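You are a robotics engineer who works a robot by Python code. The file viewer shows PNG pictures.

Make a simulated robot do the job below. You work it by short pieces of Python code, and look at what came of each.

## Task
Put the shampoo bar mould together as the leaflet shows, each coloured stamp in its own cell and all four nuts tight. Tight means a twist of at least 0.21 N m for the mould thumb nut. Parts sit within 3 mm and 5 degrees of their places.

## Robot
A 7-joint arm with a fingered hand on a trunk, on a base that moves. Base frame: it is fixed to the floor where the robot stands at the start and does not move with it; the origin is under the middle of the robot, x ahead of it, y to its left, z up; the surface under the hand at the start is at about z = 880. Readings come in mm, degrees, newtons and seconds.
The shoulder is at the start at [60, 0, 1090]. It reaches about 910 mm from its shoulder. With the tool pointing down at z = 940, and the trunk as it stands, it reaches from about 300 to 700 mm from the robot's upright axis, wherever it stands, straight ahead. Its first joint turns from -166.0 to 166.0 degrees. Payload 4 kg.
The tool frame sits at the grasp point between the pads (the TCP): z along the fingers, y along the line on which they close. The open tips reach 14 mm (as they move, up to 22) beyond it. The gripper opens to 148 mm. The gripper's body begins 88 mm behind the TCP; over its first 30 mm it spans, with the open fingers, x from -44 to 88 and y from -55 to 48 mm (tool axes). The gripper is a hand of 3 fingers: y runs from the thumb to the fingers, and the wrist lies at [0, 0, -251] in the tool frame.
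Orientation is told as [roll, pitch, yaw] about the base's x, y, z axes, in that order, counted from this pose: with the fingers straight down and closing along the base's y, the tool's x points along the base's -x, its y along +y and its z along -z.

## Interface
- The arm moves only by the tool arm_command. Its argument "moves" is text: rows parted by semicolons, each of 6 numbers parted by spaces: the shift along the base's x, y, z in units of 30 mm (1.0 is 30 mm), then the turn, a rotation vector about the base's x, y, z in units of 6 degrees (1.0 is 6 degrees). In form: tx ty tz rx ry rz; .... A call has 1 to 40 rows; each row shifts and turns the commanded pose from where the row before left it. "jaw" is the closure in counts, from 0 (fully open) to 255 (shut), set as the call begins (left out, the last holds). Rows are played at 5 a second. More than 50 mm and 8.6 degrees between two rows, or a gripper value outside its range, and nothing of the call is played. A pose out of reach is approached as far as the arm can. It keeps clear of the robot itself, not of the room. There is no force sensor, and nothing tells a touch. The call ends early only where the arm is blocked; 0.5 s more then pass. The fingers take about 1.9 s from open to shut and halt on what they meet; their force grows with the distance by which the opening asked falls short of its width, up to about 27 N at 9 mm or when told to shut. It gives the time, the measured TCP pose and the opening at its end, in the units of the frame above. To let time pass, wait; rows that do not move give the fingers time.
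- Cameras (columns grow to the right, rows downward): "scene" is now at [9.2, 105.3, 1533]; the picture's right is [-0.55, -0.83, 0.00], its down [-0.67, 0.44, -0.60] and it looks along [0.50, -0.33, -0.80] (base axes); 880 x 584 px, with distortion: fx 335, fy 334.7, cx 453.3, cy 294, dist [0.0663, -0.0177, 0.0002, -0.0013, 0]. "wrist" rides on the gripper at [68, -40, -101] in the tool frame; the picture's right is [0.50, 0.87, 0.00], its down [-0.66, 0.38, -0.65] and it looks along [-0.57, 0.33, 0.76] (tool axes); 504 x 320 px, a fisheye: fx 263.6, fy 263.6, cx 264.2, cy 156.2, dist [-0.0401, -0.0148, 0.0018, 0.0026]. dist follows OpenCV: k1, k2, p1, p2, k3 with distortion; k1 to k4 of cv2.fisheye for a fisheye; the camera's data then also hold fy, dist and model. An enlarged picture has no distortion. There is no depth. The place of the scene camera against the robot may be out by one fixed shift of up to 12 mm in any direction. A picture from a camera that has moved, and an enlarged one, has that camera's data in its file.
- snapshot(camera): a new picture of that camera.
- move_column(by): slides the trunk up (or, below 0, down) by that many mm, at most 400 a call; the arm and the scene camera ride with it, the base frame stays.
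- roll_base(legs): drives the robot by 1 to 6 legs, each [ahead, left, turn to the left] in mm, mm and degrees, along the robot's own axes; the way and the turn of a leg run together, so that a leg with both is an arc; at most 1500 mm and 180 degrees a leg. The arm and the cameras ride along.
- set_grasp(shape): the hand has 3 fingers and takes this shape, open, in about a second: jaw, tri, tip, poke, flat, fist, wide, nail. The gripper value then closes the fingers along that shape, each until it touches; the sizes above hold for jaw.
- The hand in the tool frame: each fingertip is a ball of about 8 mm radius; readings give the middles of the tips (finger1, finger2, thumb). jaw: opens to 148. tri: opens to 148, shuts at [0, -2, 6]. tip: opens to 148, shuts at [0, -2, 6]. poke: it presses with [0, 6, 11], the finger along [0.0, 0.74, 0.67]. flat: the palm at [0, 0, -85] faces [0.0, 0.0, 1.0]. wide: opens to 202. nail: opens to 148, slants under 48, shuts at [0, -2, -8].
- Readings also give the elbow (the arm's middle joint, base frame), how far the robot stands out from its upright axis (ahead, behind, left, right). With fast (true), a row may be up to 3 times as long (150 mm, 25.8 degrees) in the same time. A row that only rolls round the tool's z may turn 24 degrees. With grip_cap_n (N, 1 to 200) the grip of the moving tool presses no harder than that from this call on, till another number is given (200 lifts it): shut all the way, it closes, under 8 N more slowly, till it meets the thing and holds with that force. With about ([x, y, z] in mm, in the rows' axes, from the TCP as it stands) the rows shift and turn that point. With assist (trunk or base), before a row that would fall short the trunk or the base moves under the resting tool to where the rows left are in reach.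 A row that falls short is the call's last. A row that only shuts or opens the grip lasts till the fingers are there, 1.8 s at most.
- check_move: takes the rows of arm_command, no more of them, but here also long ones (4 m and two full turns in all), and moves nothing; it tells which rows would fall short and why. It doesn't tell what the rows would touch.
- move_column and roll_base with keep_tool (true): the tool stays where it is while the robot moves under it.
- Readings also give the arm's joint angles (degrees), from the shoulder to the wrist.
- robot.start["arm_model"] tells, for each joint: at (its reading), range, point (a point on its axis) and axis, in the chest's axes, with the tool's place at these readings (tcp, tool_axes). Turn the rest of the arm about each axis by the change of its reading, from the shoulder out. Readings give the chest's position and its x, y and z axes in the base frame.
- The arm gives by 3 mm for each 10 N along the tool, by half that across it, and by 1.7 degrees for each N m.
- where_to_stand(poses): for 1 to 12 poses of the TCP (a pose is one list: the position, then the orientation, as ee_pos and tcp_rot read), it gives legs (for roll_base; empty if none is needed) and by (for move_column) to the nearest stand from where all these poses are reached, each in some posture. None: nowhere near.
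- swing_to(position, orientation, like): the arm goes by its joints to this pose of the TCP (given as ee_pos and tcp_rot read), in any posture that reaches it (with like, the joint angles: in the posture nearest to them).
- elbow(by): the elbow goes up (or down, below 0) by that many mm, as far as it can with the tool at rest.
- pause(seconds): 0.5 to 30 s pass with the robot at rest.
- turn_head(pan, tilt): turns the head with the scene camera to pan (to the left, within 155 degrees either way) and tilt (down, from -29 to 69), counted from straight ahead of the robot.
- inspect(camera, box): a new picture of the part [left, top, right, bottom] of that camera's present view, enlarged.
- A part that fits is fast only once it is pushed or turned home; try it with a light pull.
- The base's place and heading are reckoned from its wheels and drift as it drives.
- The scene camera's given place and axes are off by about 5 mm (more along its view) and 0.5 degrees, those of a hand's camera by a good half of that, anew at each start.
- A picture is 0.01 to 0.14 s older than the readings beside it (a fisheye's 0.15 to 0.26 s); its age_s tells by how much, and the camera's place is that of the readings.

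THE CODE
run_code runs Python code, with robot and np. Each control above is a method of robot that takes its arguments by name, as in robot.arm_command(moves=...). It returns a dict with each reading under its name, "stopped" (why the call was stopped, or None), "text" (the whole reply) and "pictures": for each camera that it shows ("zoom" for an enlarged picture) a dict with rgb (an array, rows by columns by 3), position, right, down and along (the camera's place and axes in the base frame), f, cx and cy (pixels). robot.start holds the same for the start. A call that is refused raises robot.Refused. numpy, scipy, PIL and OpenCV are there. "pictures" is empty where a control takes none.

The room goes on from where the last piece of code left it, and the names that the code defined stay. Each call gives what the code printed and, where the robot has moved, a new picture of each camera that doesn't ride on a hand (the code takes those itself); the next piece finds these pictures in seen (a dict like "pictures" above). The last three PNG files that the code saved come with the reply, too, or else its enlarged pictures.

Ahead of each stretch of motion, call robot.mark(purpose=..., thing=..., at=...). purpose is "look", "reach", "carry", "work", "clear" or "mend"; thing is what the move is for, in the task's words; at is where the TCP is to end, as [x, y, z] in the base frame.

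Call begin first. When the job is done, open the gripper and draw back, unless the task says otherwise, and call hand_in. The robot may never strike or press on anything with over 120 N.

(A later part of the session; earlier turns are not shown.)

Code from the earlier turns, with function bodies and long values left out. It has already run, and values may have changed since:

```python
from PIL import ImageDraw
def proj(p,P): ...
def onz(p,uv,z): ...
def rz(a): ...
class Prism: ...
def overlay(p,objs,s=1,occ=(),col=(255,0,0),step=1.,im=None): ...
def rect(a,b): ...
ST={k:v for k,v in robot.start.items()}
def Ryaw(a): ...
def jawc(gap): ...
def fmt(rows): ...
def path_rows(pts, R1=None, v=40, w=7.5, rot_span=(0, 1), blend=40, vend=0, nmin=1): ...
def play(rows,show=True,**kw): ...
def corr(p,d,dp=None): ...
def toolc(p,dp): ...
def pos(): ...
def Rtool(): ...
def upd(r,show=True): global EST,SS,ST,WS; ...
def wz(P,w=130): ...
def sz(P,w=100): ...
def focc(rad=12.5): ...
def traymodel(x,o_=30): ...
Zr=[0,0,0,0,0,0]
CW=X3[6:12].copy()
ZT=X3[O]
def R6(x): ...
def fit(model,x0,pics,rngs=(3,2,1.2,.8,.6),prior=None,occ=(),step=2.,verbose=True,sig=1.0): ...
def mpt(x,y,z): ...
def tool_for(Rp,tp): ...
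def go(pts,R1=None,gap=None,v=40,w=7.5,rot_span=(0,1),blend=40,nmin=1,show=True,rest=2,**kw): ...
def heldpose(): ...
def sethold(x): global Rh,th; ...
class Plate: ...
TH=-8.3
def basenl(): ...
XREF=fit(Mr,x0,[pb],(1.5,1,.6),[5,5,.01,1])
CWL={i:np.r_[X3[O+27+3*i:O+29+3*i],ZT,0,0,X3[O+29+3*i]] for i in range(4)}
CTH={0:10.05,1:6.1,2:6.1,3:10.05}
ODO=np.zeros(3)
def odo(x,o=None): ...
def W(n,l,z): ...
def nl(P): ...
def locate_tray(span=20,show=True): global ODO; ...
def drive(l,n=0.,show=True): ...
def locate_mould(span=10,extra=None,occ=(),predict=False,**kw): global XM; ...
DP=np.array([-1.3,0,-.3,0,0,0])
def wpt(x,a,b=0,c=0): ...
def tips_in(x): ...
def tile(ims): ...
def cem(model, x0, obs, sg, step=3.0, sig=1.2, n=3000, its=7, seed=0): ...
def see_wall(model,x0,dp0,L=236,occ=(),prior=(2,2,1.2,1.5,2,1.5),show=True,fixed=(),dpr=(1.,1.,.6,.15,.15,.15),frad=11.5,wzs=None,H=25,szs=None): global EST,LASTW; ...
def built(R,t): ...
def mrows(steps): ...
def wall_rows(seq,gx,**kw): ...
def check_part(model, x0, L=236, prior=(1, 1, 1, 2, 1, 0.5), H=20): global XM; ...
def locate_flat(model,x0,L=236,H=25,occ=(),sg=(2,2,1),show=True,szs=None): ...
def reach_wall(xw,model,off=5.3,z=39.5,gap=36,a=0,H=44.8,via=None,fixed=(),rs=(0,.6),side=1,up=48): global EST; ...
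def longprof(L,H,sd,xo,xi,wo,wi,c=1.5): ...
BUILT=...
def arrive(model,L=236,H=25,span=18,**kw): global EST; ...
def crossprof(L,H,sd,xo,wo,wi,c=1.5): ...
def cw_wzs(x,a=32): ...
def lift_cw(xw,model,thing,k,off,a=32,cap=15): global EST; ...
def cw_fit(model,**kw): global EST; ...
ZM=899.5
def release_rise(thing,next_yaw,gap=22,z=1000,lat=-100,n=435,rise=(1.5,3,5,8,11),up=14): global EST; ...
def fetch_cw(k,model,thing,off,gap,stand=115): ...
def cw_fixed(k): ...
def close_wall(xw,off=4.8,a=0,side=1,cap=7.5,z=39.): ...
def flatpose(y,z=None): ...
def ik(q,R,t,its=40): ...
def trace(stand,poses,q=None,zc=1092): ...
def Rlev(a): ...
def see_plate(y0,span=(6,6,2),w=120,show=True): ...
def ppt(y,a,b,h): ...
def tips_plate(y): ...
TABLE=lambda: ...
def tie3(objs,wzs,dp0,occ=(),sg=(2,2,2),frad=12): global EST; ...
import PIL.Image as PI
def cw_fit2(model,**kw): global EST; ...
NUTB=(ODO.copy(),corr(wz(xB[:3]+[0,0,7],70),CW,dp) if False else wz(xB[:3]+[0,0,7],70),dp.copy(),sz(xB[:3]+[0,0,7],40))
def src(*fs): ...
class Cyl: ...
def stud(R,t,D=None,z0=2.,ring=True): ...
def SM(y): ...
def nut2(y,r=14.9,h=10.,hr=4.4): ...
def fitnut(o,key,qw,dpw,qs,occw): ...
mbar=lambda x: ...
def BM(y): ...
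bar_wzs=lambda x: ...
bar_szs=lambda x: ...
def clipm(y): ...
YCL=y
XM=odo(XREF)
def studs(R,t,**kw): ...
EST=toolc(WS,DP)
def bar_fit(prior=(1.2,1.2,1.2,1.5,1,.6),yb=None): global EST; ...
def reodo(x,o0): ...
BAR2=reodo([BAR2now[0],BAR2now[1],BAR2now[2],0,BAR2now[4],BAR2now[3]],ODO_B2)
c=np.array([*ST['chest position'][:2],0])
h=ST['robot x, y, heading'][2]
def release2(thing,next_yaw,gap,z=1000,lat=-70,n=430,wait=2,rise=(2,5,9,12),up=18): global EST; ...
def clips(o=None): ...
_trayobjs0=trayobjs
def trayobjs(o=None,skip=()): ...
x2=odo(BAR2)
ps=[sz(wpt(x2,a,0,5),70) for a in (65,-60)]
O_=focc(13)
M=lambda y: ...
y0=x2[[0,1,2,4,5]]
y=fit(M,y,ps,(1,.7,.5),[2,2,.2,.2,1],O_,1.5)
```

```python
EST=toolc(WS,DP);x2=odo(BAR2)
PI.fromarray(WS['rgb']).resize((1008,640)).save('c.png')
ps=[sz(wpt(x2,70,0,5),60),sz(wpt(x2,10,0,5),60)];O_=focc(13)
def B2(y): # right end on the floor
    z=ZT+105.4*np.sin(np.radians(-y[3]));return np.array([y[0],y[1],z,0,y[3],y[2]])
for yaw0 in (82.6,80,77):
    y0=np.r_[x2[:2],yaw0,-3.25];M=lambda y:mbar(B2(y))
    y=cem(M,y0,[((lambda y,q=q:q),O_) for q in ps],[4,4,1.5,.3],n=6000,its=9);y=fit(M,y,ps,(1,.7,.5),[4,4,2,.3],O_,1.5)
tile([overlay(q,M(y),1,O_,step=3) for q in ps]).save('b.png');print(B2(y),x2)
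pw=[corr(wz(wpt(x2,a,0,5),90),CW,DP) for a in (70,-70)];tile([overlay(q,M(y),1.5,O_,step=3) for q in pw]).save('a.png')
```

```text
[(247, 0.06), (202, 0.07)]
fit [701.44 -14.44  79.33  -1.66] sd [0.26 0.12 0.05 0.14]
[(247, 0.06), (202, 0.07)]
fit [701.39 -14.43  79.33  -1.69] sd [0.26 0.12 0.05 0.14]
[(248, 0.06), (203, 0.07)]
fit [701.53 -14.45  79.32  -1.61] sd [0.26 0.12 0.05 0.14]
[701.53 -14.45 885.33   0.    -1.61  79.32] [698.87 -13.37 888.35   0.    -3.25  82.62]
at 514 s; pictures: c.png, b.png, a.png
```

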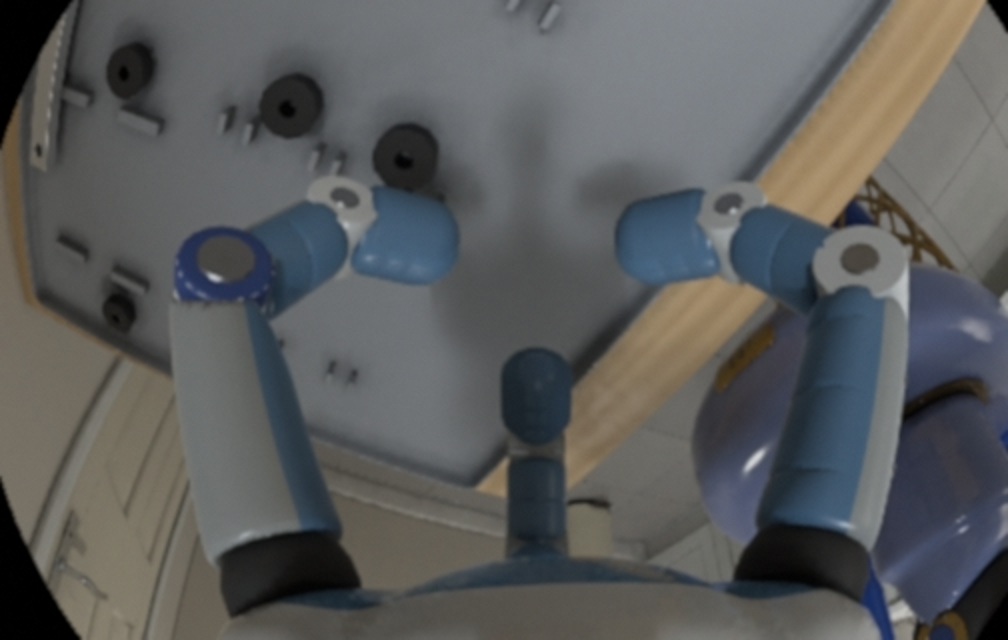

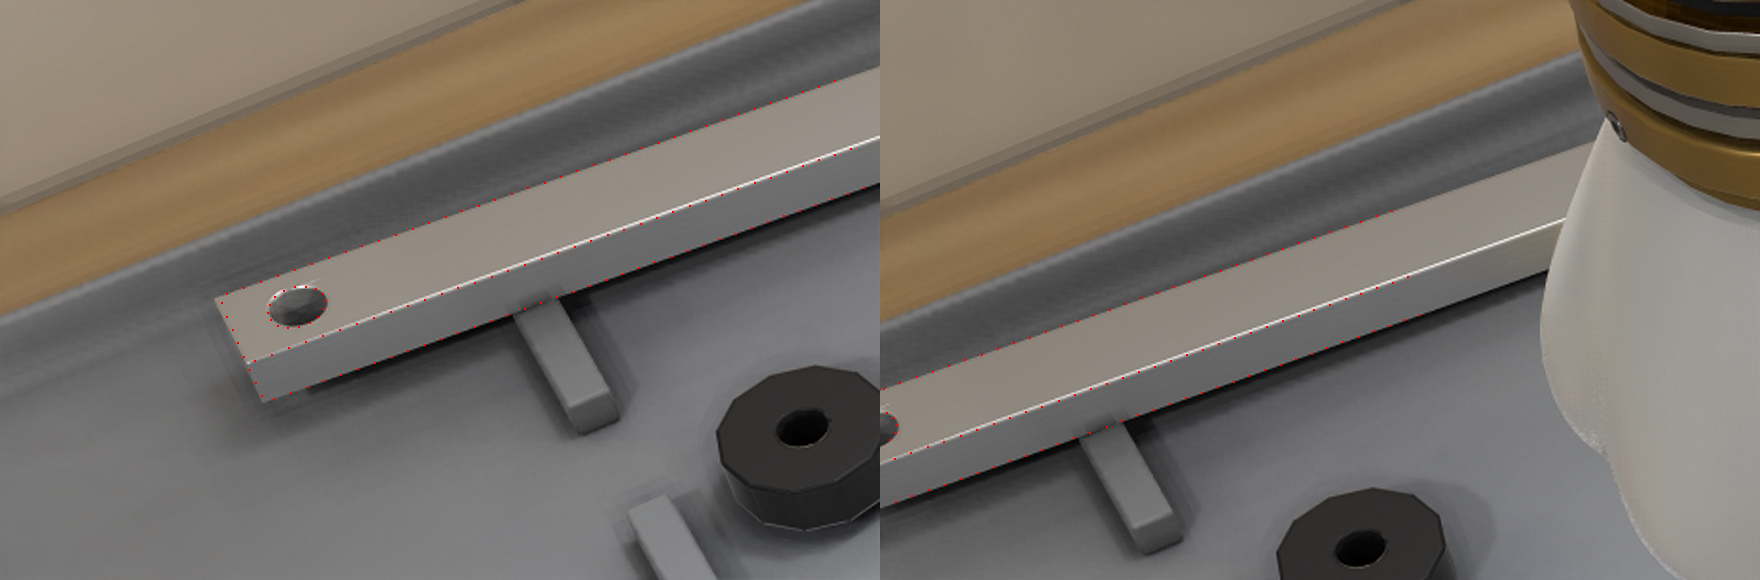

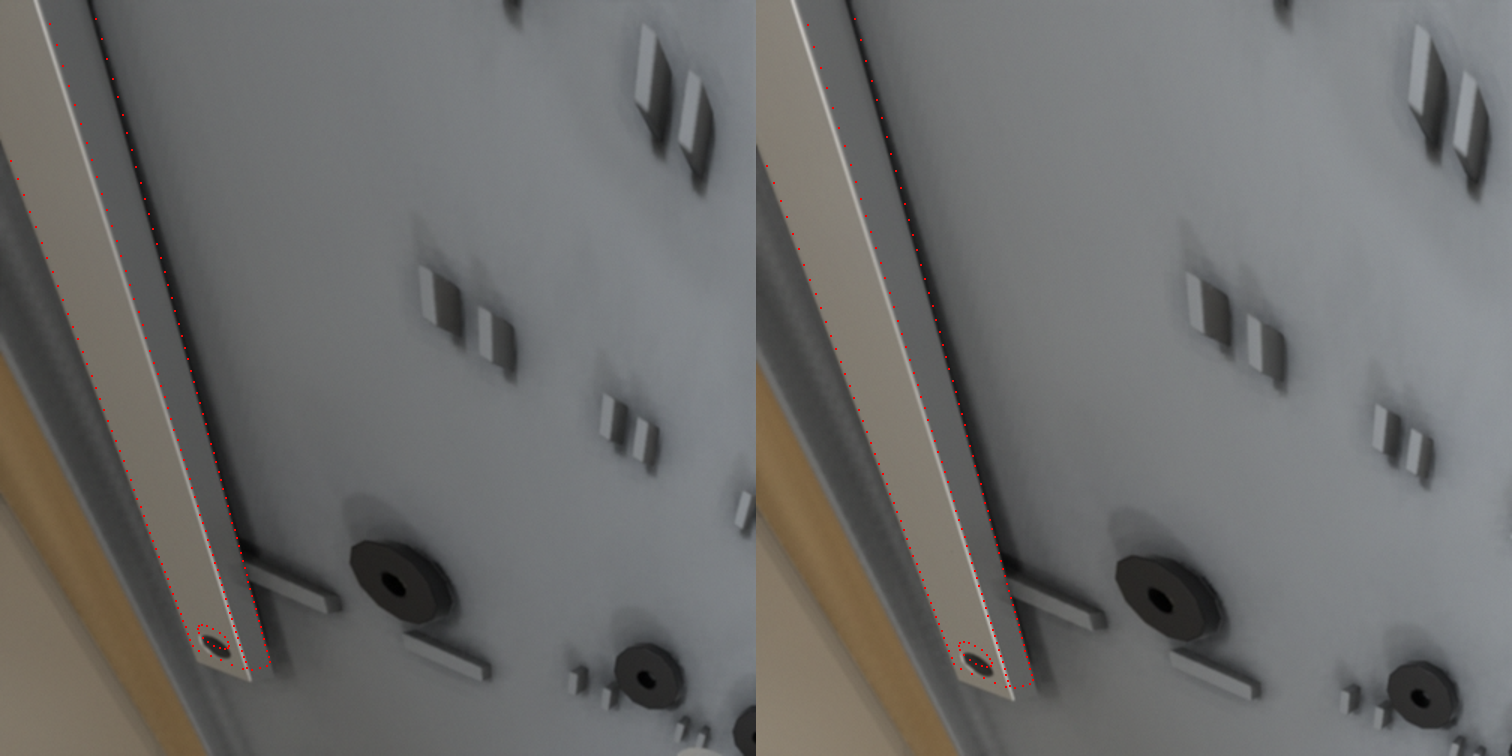

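```python
x2=B2(y);xf=np.array([x2[0],x2[1],ZT,0,0,x2[5]])
def rest(y): return [Prism(rect(y[3],y[4]),0,y[5],rz(y[2]),[y[0],y[1],ZT],bottom=False)]
q=sz(wpt(xf,60,45,3),45);
im=PI.fromarray(q['rgb']);im.save('c.png')
def grid(q,As,Bs,h,im=None,col=(255,0,0),s=1):
    im=im or PI.fromarray(q['rgb']).resize((int(q['rgb'].shape[1]*s),int(q['rgb'].shape[0]*s)));d=ImageDraw.Draw(im)
    for a in As:
        for b in Bs:
            u,v=proj(q,wpt(xf,a,b,h))[0]*s;d.ellipse([u-1.5,v-1.5,u+1.5,v+1.5],fill=col)
            if a==As[0]:d.text((u+3,v-4),'%d'%b,fill=col)
    return im
q=sz(wpt(xf,40,-20,3),60);im=grid(q,[60,40,20],range(-70,1,10),0);im=grid(q,[10,-10],range(-70,1,10),12,im,(255,255,0));im.save('b.png')
qw=corr(wz(wpt(xf,0,0,0),110),CW,DP);im=grid(qw,[60,40,20],range(-70,1,10),0,s=1.8);im=grid(qw,[10,-10],range(-70,1,10),12,im,(255,255,0),s=1.8);im.save('a.png')
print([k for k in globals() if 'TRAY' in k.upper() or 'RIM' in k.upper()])
```

```text
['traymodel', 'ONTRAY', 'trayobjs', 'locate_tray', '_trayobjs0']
at 514 s; pictures: c.png, b.png, a.png
```

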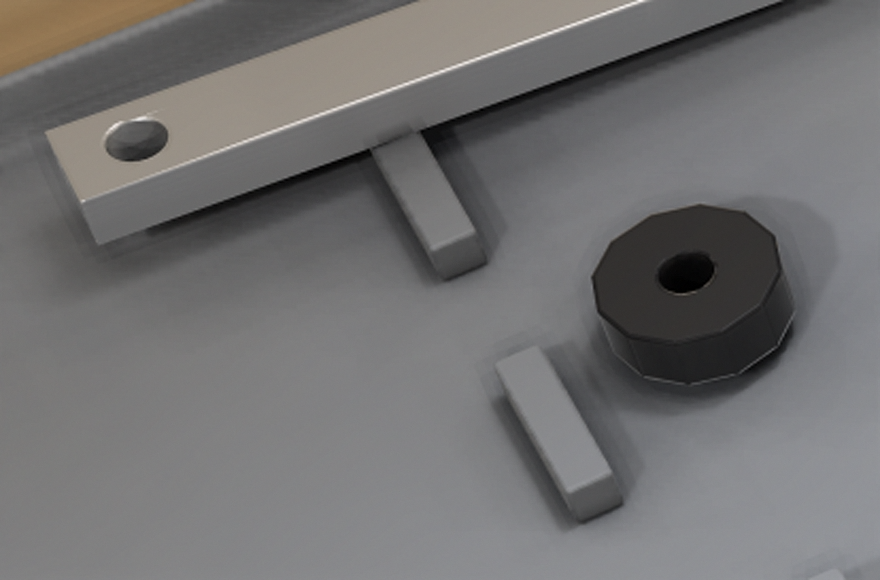

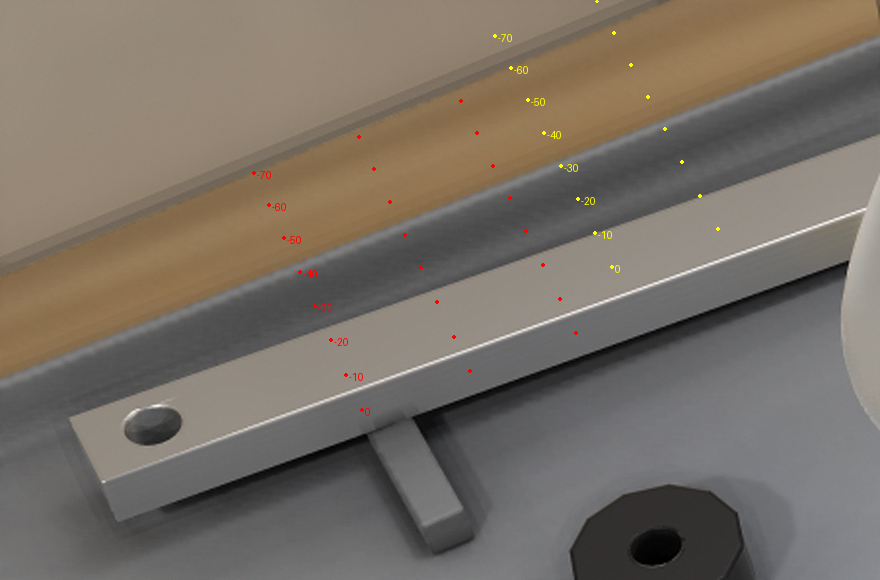

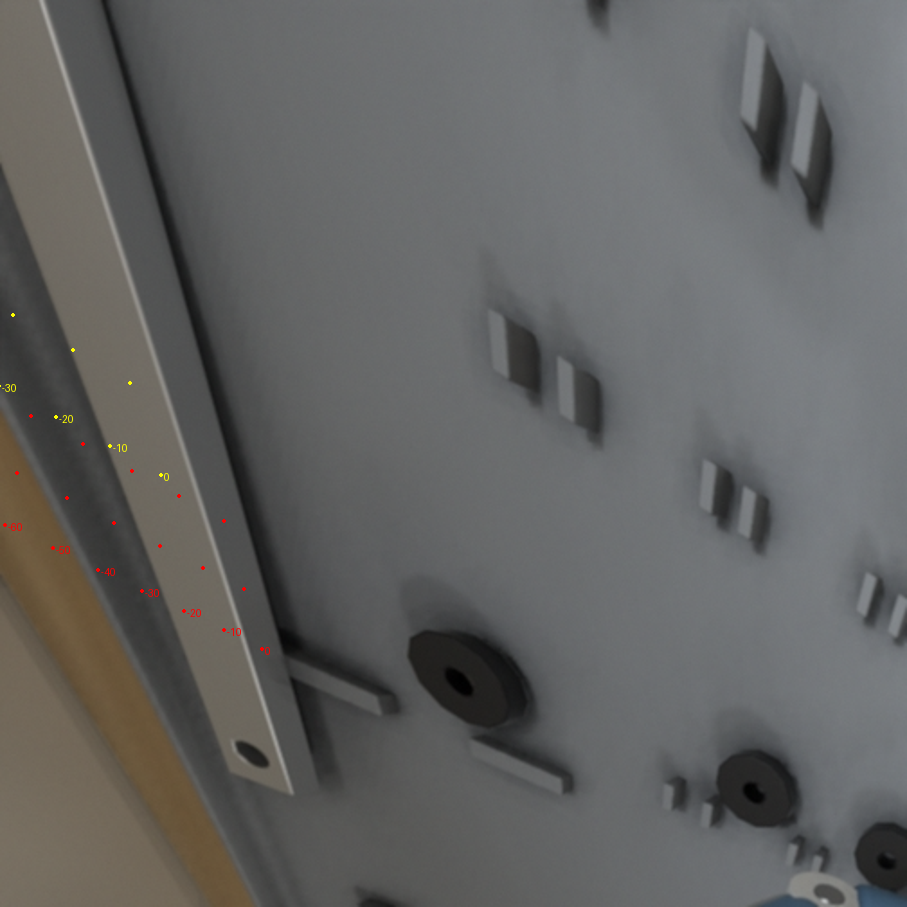

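```python
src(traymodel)
ims=[PI.fromarray(sz(W(*p),40)['rgb']).resize((660,435)) for p in ((310,300,885),(310,-105,885),(735,290,885))];tile(ims).save('b.png')
qw=wz(W(305,150,885),80);PI.fromarray(qw['rgb']).save('a.png')
```

```text
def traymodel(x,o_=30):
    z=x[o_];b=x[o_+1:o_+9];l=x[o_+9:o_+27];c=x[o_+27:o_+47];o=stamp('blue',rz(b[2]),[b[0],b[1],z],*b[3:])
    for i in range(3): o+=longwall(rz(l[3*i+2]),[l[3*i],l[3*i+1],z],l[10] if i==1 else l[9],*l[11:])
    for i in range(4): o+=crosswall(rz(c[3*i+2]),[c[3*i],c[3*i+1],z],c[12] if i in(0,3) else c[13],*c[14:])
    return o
at 514 s; pictures: b.png, a.png
```

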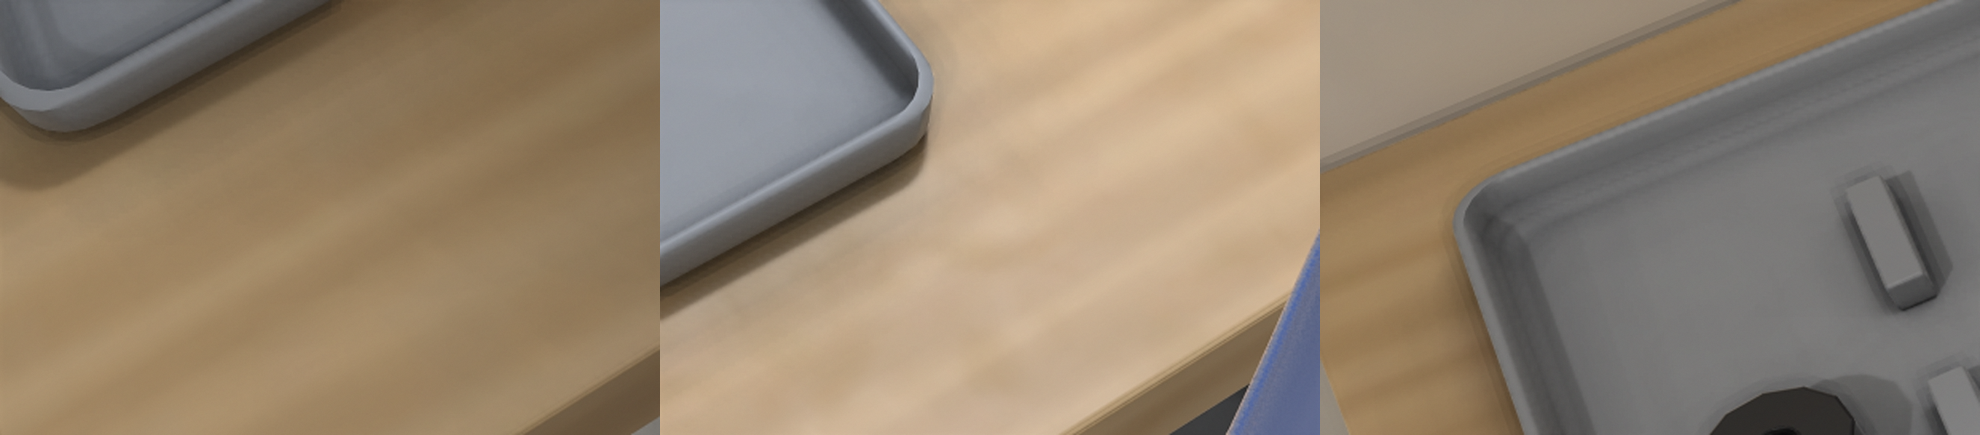

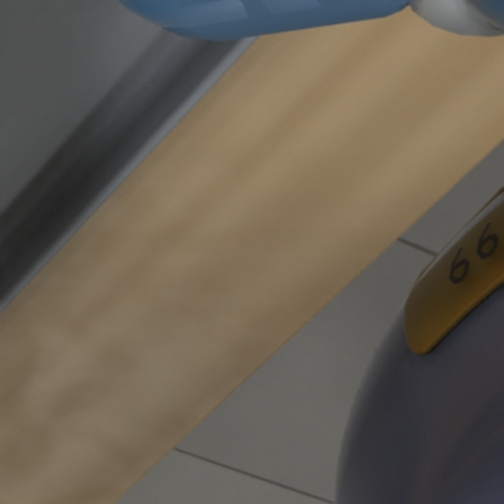

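```python
qs=sz(W(310,-105,885),40);qw_=corr(qw,CW,DP)
for z in (890,893,896,899,902):
    A=np.array([nl(p) for p in onz(qs,np.array([[53,309.],[293,177.]]),z)]);B=np.array([nl(p) for p in onz(qw_,np.array([[248,42.],[3,300.]]),z)])
    k=np.tan(np.radians(1.9));print(z-ZT,(A[:,0]-k*A[:,1]).round(1),(B[:,0]-k*B[:,1]).round(1),A[:,1].round(0),B[:,1].round(0))
q=sz(wpt(xf,60,45,3),45);P=onz(q,np.array([[553,420.]]),ZT+7)[0];O_=()
y=np.r_[P[:2],TH+ODO[2]-1.9,30,7,7];y=cem(rest,y,[((lambda y:q),O_)],[2,2,1,2,1,2],step=1.);yr=fit(rest,y,[q],(1,.7,.5),[3,3,2,3,1,2],O_,1.)
P=onz(q,np.array([[452,243.]]),ZT+yr[5])[0]+rz(yr[2])@[yr[3]/2,0,0];y=np.r_[P[:2],yr[2:]];y2=fit(rest,y,[q],(1.5,1,.7,.5),[3,3,.1,.01,.1,.5],mbar(x2),1.)
print('rest 2 in bar frame',(np.r_[y2[:2],ZT]-xf[:3])@R6(xf),'nut B',(odo([*(reodo([633.5,24.7,0,0,0,0],NUTB[0]))[:2],ZT])-xf[:3])@R6(xf))
overlay(q,rest(yr)+rest(y2),1,mbar(x2),step=1).save('b.png')
```

```text
7.636841844103174 [337.1 337.5] [334.3 335.2] [-56. -97.] [103. 182.]
10.636841844103174 [335.6 335.9] [336.4 337.2] [-55. -96.] [101. 180.]
13.636841844103174 [334.  334.4] [338.4 339.3] [-53. -95.] [100. 177.]
16.636841844103174 [332.5 332.9] [340.5 341.3] [-52. -93.] [ 98. 174.]
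19.636841844103174 [331.  331.3] [342.6 343.4] [-51. -92.] [ 97. 172.]
[(93, 0.05)]
fit [628.58  53.03  -7.22  31.77   7.56   7.19] sd [1.59 0.35 0.25 0.25 0.08 1.68]
[(58, 0.05)]
fit [687.99  46.    -7.22  31.77   7.58   7.21] sd [0.52 0.12 0.09 0.01 0.08 0.49]
rest 2 in bar frame [56.9 24.5  0. ] nut B [24.86 70.77  0.  ]
at 514 s; pictures: b.png
```

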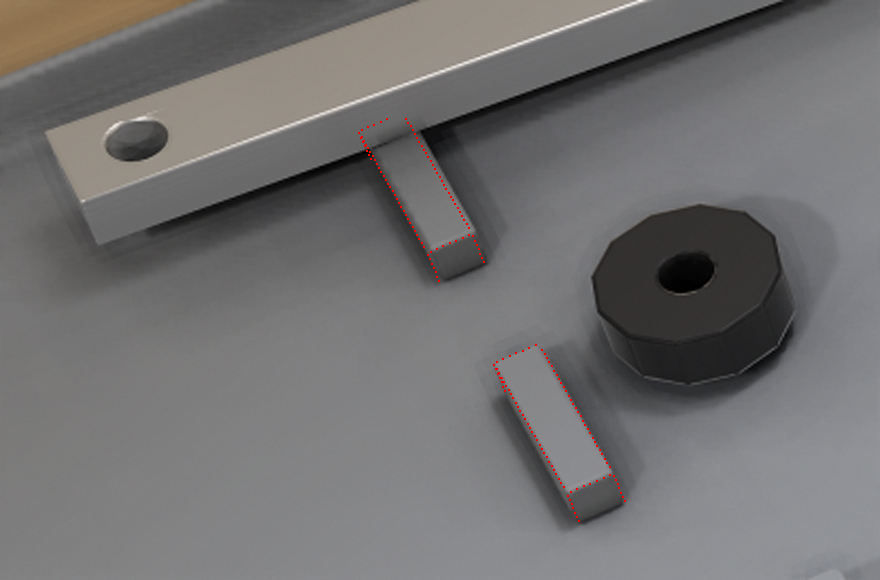

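```python
x2=np.array([x2[0],x2[1],ZT+5.2,0,-2.85,x2[5]]);x2[:2]+=(rz(x2[5])@[.3,2.3,0])[:2]
t=wpt(x2,0,7.,0);t[2]=ZT+45;robot.mark(purpose='reach',thing='bar',at=[float(t[0]),float(t[1]),ZT+17.5])
upd(robot.set_grasp(shape='jaw'),False);EST=toolc(WS,DP)
go([t+[-40,4,35],t],Ryaw(x2[5]),gap=44,v=26,blend=40,rot_span=(0,.6))
EST=toolc(WS,DP)
fx=rest(yr)+rest(y2)+clips()
xh,dp=see_wall(mbar,x2,DP,L=211,H=5,prior=(2,2,2,4,.7,1),wzs=[(wpt(x2,-45,0,5),170),(wpt(x2,75,15,5),100)],szs=[(wpt(x2,75,15,5),55),(wpt(x2,-75,0,5),60)],fixed=fx,dpr=(1.5,1.5,1,.15,.15,.15));print(xh[2]-ZT)
```

```text
t 518.9 pos [693.2, -13.2, 926.0] cam [693.19 -13.64 926.76] rot [0.1, 0.2, 79.5] [ 0.19  0.14 79.31] gap 43.9 tips [[26.5, 14.7, 6.1], [-26.0, 14.9, 5.8], [0.0, -29.4, 6.2]] 
 q [-159.6, -75.3, -111.8, 40.0, -64.0, 88.0, -159.1] base [-0.9, 83.6, -6.0] chest [1.9, 82.2, 1101.7] stop None
[(235, 0.07), (184, 0.08), (277, 0.07), (224, 0.04)]
part [699.29 -13.52 887.28   2.69  -1.3   82.15] 
hand [-2.17  0.81  0.2  -0.1  -0.01  0.07] in tool [-1.01 -8.37 39.66] [ 1.02 -3.1  -2.77] 
tips in part [[-24.5, 23.7, 35.4], [27.9, 21.4, 32.8], [-0.2, -21.6, 33.1]]
4.91273384888359
at 519 s; pictures: scene, a.png, b.png
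```

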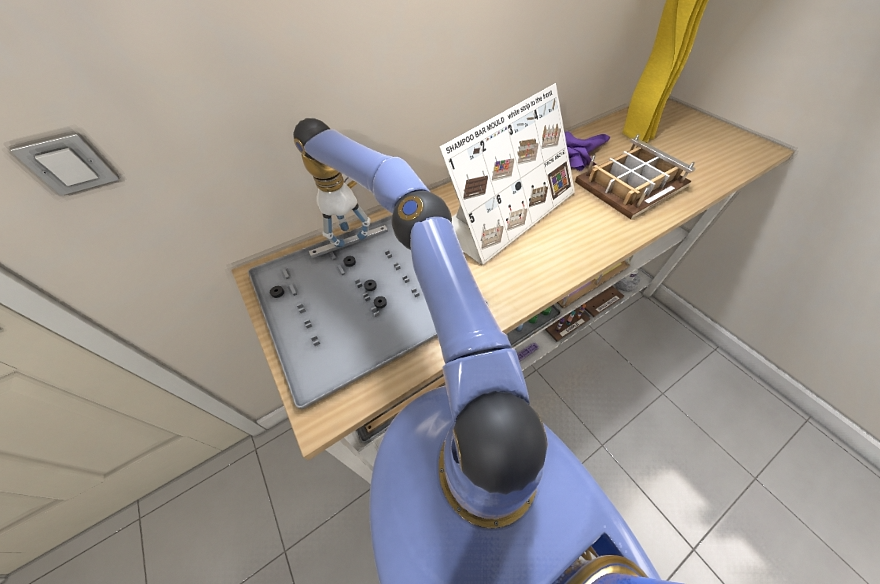

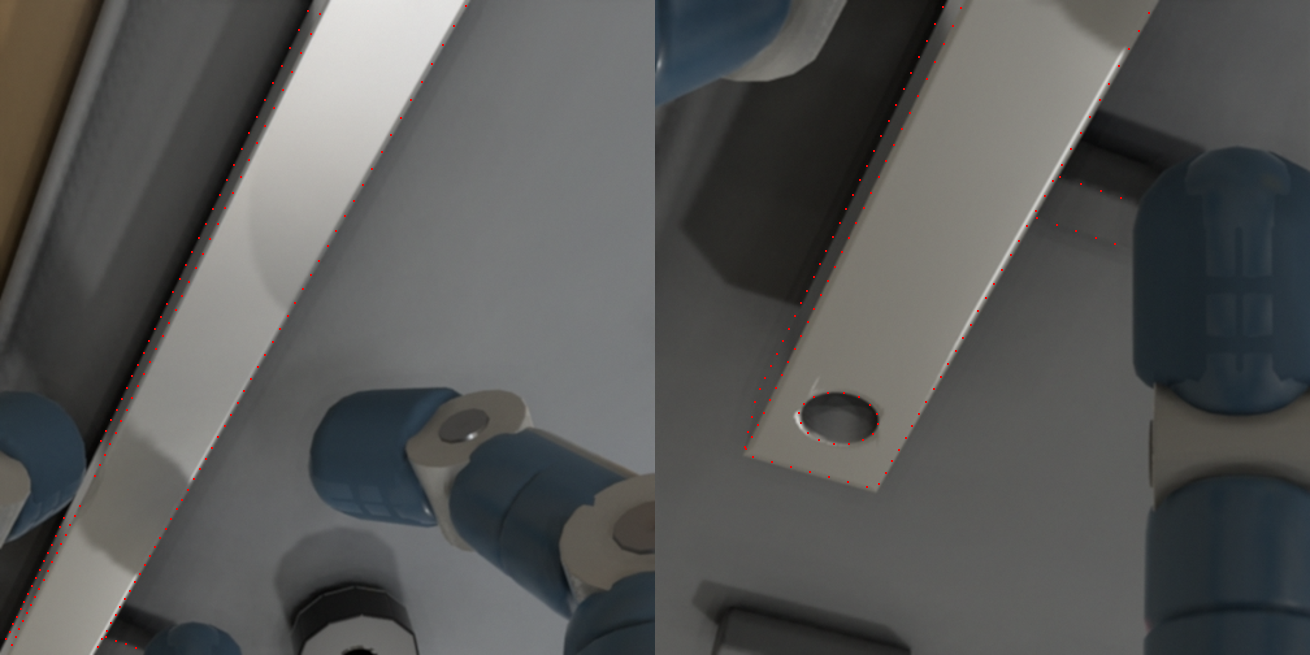

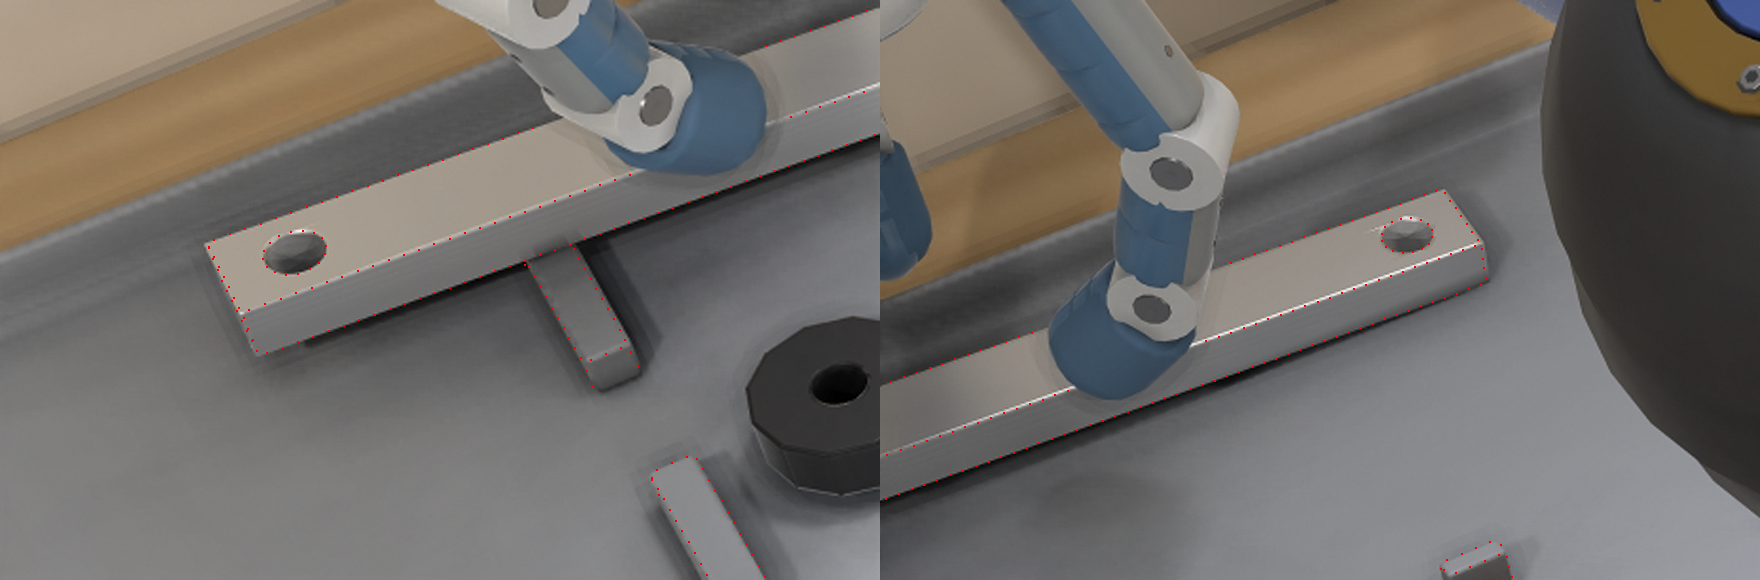

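```python
x2=xh.copy();t=wpt(x2,0,7.2,7);t[2]=ZT+17.9
go([t+[0,0,12],t],Ryaw(x2[5]),v=8,w=1.5,blend=8,rot_span=(0,.6));EST=toolc(WS,dp)
xh,dp=see_wall(mbar,x2,dp,L=211,H=5,prior=(.5,.5,.4,.3,.3,.3),wzs=[(wpt(x2,-45,0,5),170),(wpt(x2,75,15,5),100)],szs=[(wpt(x2,75,15,5),55),(wpt(x2,-75,0,5),60)],fixed=fx,dpr=(1.5,1.5,1,.15,.15,.15));print(pos()[2]-ZT)
```

```text
t 520.4 pos [693.9, -13.9, 900.1] cam [694.09 -14.86 899.64] rot [0.1, -0.2, 82.0] [-0.01 -0.21 81.92] gap 43.9 tips [[26.5, 14.7, 6.1], [-26.0, 14.9, 5.8], [0.0, -29.4, 6.2]] 
 q [-158.7, -77.4, -112.0, 41.8, -64.9, 85.3, -160.9] base [-0.9, 83.6, -6.0] chest [1.8, 82.2, 1101.7] stop None
[(220, 0.06), (185, 0.1), (260, 0.07), (202, 0.04)]
part [699.5  -13.62 887.13   2.77  -1.24  82.19] 
hand [-1.92  1.07 -0.17 -0.07 -0.04  0.04] in tool [-1.16 -7.23 12.35] [ 0.78 -2.77 -0.24] 
tips in part [[-27.2, 21.9, 7.9], [25.2, 21.9, 5.6], [-1.0, -22.3, 5.9]]
17.1060906429758
at 520 s; pictures: scene, a.png, b.png
```

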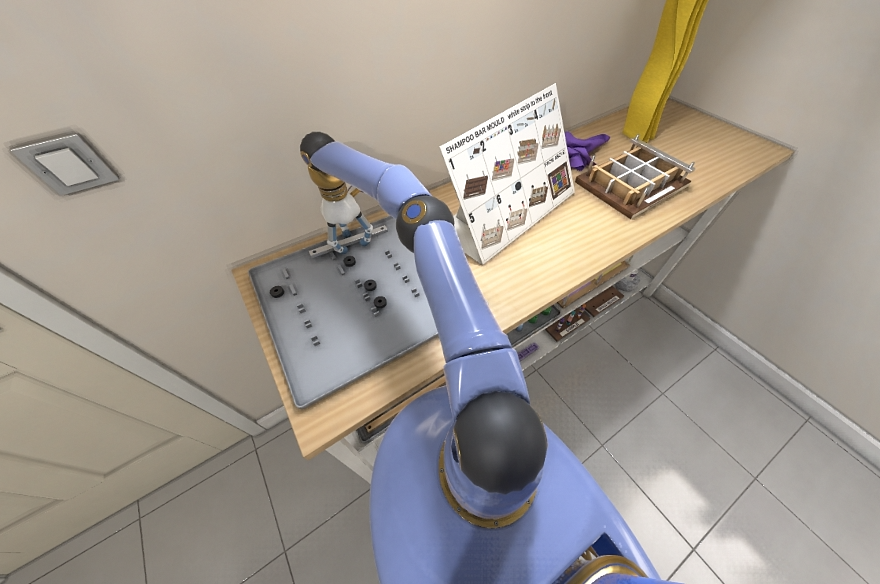

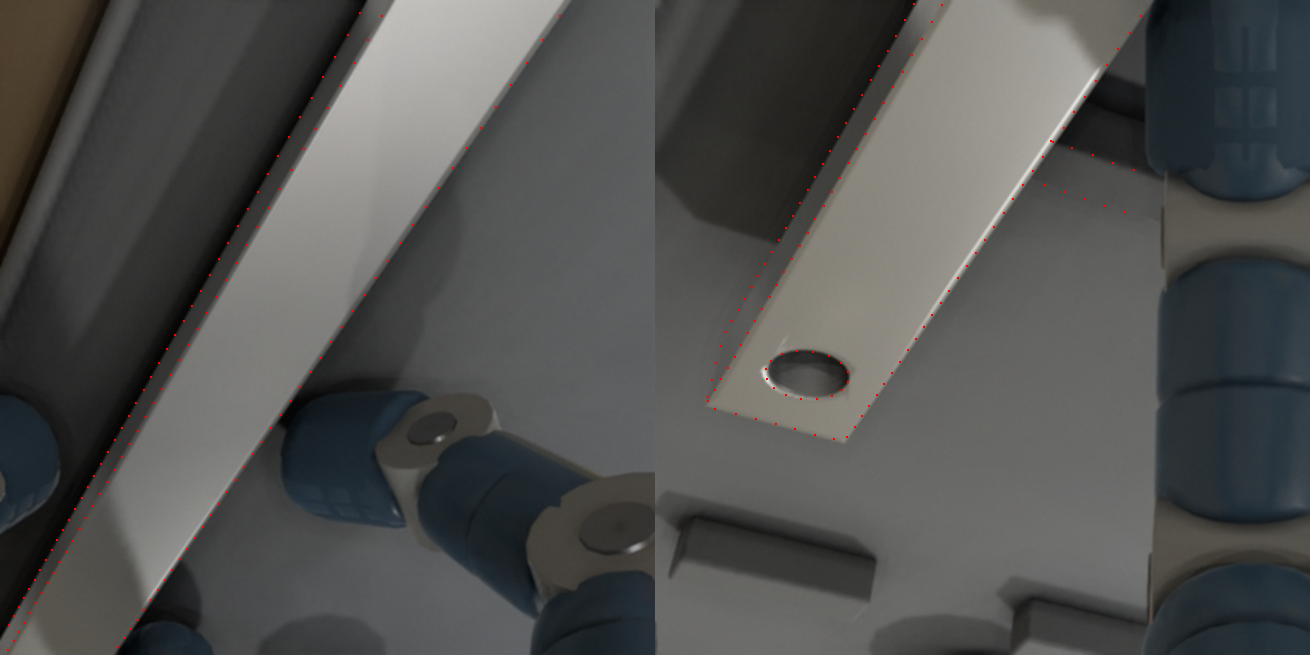

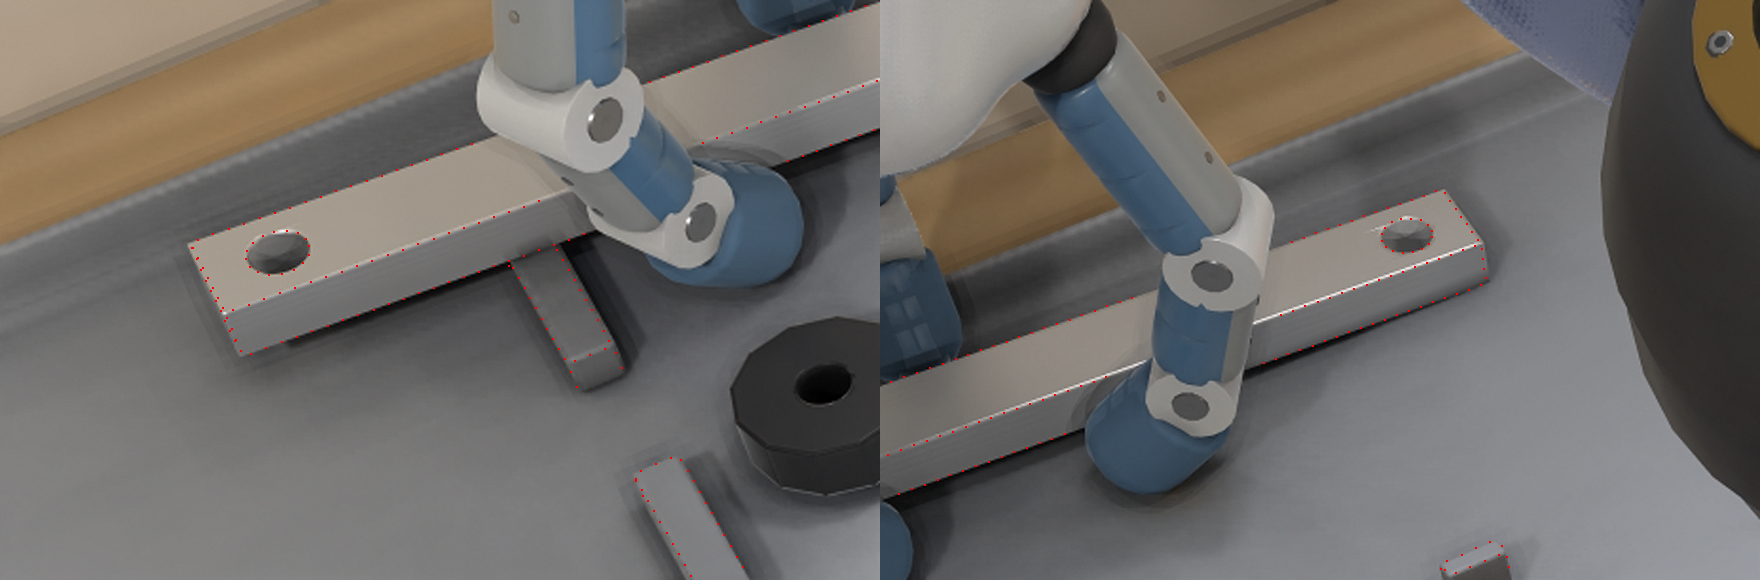

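```python
x2=xh.copy()
play([np.r_[rz(x2[5])@[1.0,1.5,0],0,0,0],Zr,Zr,Zr,Zr,Zr],jaw=255,grip_cap_n=6)
EST=toolc(WS,dp);print(tips_in(x2));sethold(x2)
robot.mark(purpose='carry',thing='bar',at=list(map(float,pos()+[0,0,32])))
play([[0,0,d,0,0,0] for d in (2,5,9,10,6)]+[Zr,Zr],jaw=255,grip_cap_n=9)
EST=toolc(WS,dp);x=heldpose();xh,dp=see_wall(mbar,x,dp,L=211,H=5,prior=(1.5,1.5,1.5,3,4,1.5),wzs=bar_wzs(x),szs=bar_szs(x))
```

```text
t 522.1 pos [692.0, -12.8, 899.6] cam [692.46 -10.94 900.92] rot [0.1, -0.2, 82.0] [ 0.01 -0.34 81.94] gap 20.0 tips [[10.3, 8.1, 4.3], [-9.6, 7.8, 5.7], [0.3, -21.9, 5.8]] 
 q [-158.3, -77.2, -112.0, 43.0, -64.9, 84.9, -160.1] base [-0.9, 83.6, -6.0] chest [1.9, 82.1, 1101.6] stop None
[[-7.3, 17.4, 9.9], [12.6, 17.0, 7.6], [2.5, -12.6, 7.5]]
t 523.6 pos [692.6, -11.7, 930.6] cam [692.58 -11.41 931.97] rot [0.1, -0.2, 82.0] [-0.03 -0.41 81.91] gap 19.7 tips [[7.7, 7.0, 3.8], [-5.8, 6.8, 4.2], [0.3, -21.9, 5.8]] 
 q [-159.3, -75.1, -111.0, 40.3, -64.2, 88.4, -161.4] base [-0.9, 83.6, -6.0] chest [1.9, 82.2, 1101.7] stop None
[(130, 0.1), (141, 0.04), (141, 0.07), (161, 0.04)]
part [698.99 -14.07 919.93   3.54   3.93  82.59] 
hand [-0.76 -0.55  0.2  -0.26 -0.07  0.17] in tool [ 1.13 -7.36 12.26] [-4.5  -2.82 -0.51] 
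tips in part [[-6.0, 15.1, 7.6], [7.4, 14.7, 6.6], [1.1, -14.0, 7.5]]
at 524 s; pictures: scene, a.png, b.png
```

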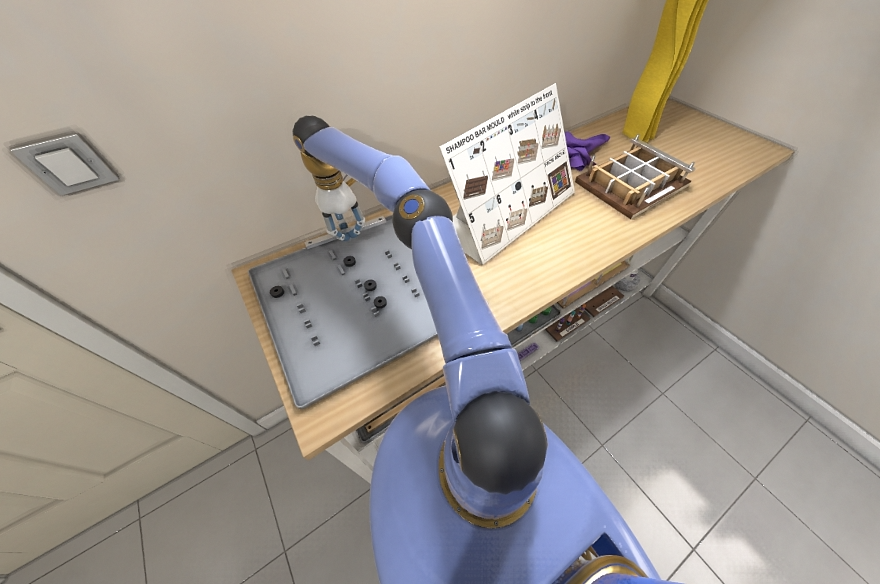

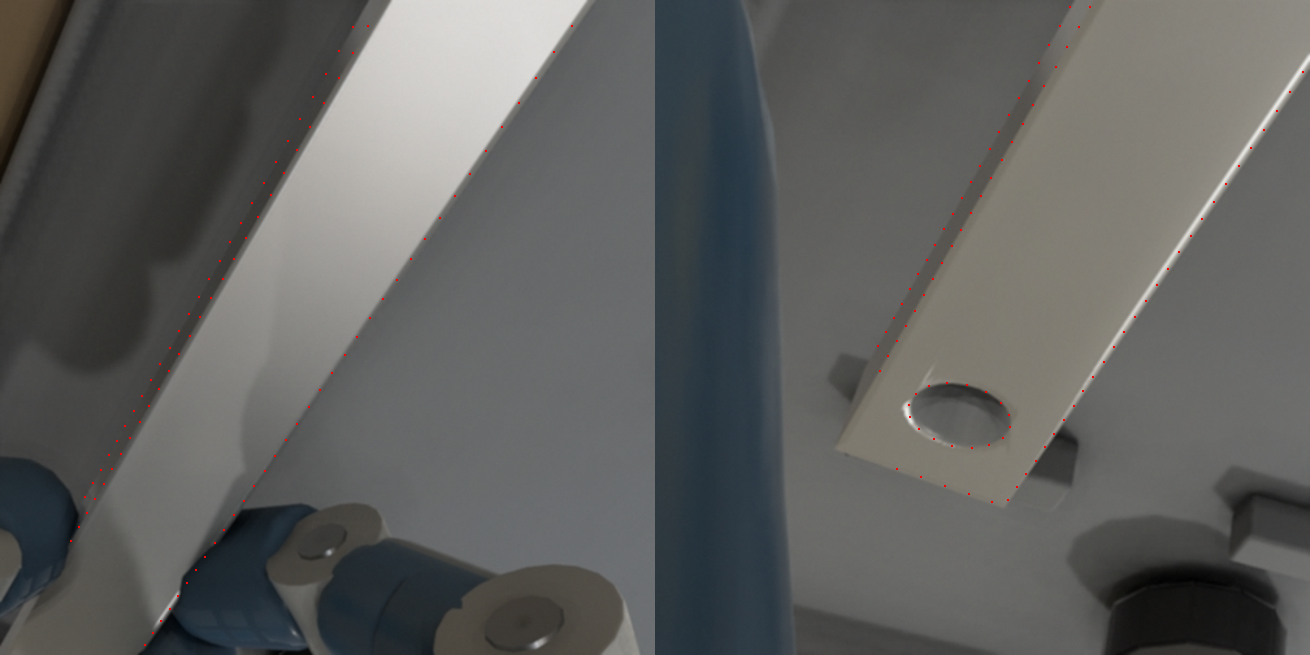

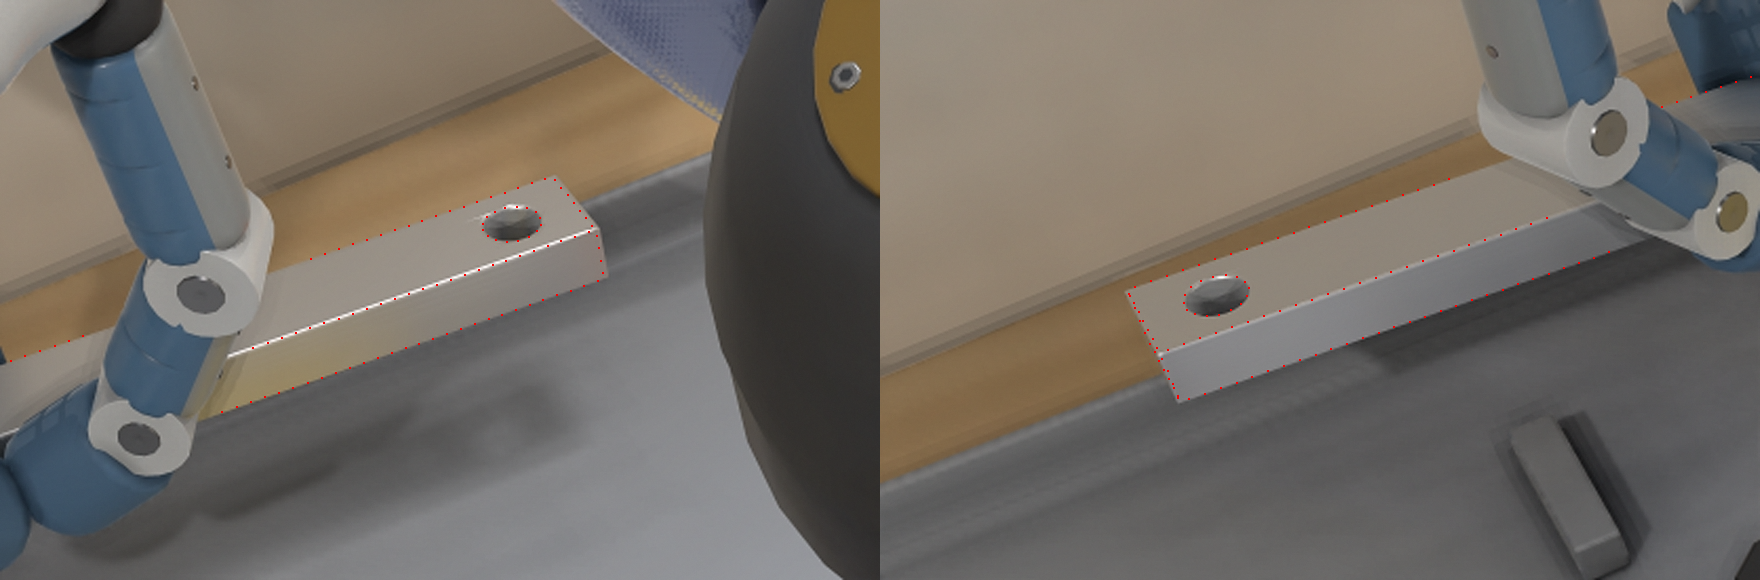

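```python
XM=odo(XREF);Rg,tg=tool_for(rz(XM[3]),mpt(0,98,45));robot.mark(purpose='carry',thing='bar',at=list(map(float,tg)))
Rq,q=tool_for(rz(XM[3]),W(385,basenl()[1]-170,987))
go([W(600,55,985),q],Rq,v=30,blend=70,rot_span=(.2,1))
EST=toolc(WS,DP);x=heldpose();xh,dp=see_wall(mbar,x,DP,L=211,H=5,prior=(1.5,1.5,1.5,3,2,1.5),wzs=bar_wzs(x),szs=bar_szs(x))
```

```text
t 527.9 pos [365.3, -115.4, 998.7] cam [ 364.89 -115.12  997.95] rot [-4.3, 2.7, -6.1] [-4.27  2.68 -6.07] gap 19.6 tips [[7.9, 6.5, 2.9], [-6.7, 6.4, 2.8], [0.3, -21.9, 5.8]] 
 q [-92.9, -29.1, -101.5, 120.2, -38.3, 61.9, -78.5] base [-0.9, 83.6, -6.0] chest [1.7, 82.0, 1101.3] stop None
[(146, 0.07), (140, 0.08), (177, 0.06)]
part [ 362.11 -125.16  983.81    0.46    0.01   -5.03] 
hand [-3.8  -1.6   0.11  0.05  0.09  0.22] in tool [-2.56 -7.23 14.72] [-4.66 -2.75 -0.73] 
tips in part [[-9.7, 14.8, 11.1], [4.9, 14.5, 10.6], [-2.6, -13.9, 10.2]]
at 528 s; pictures: scene, a.png, b.png
```

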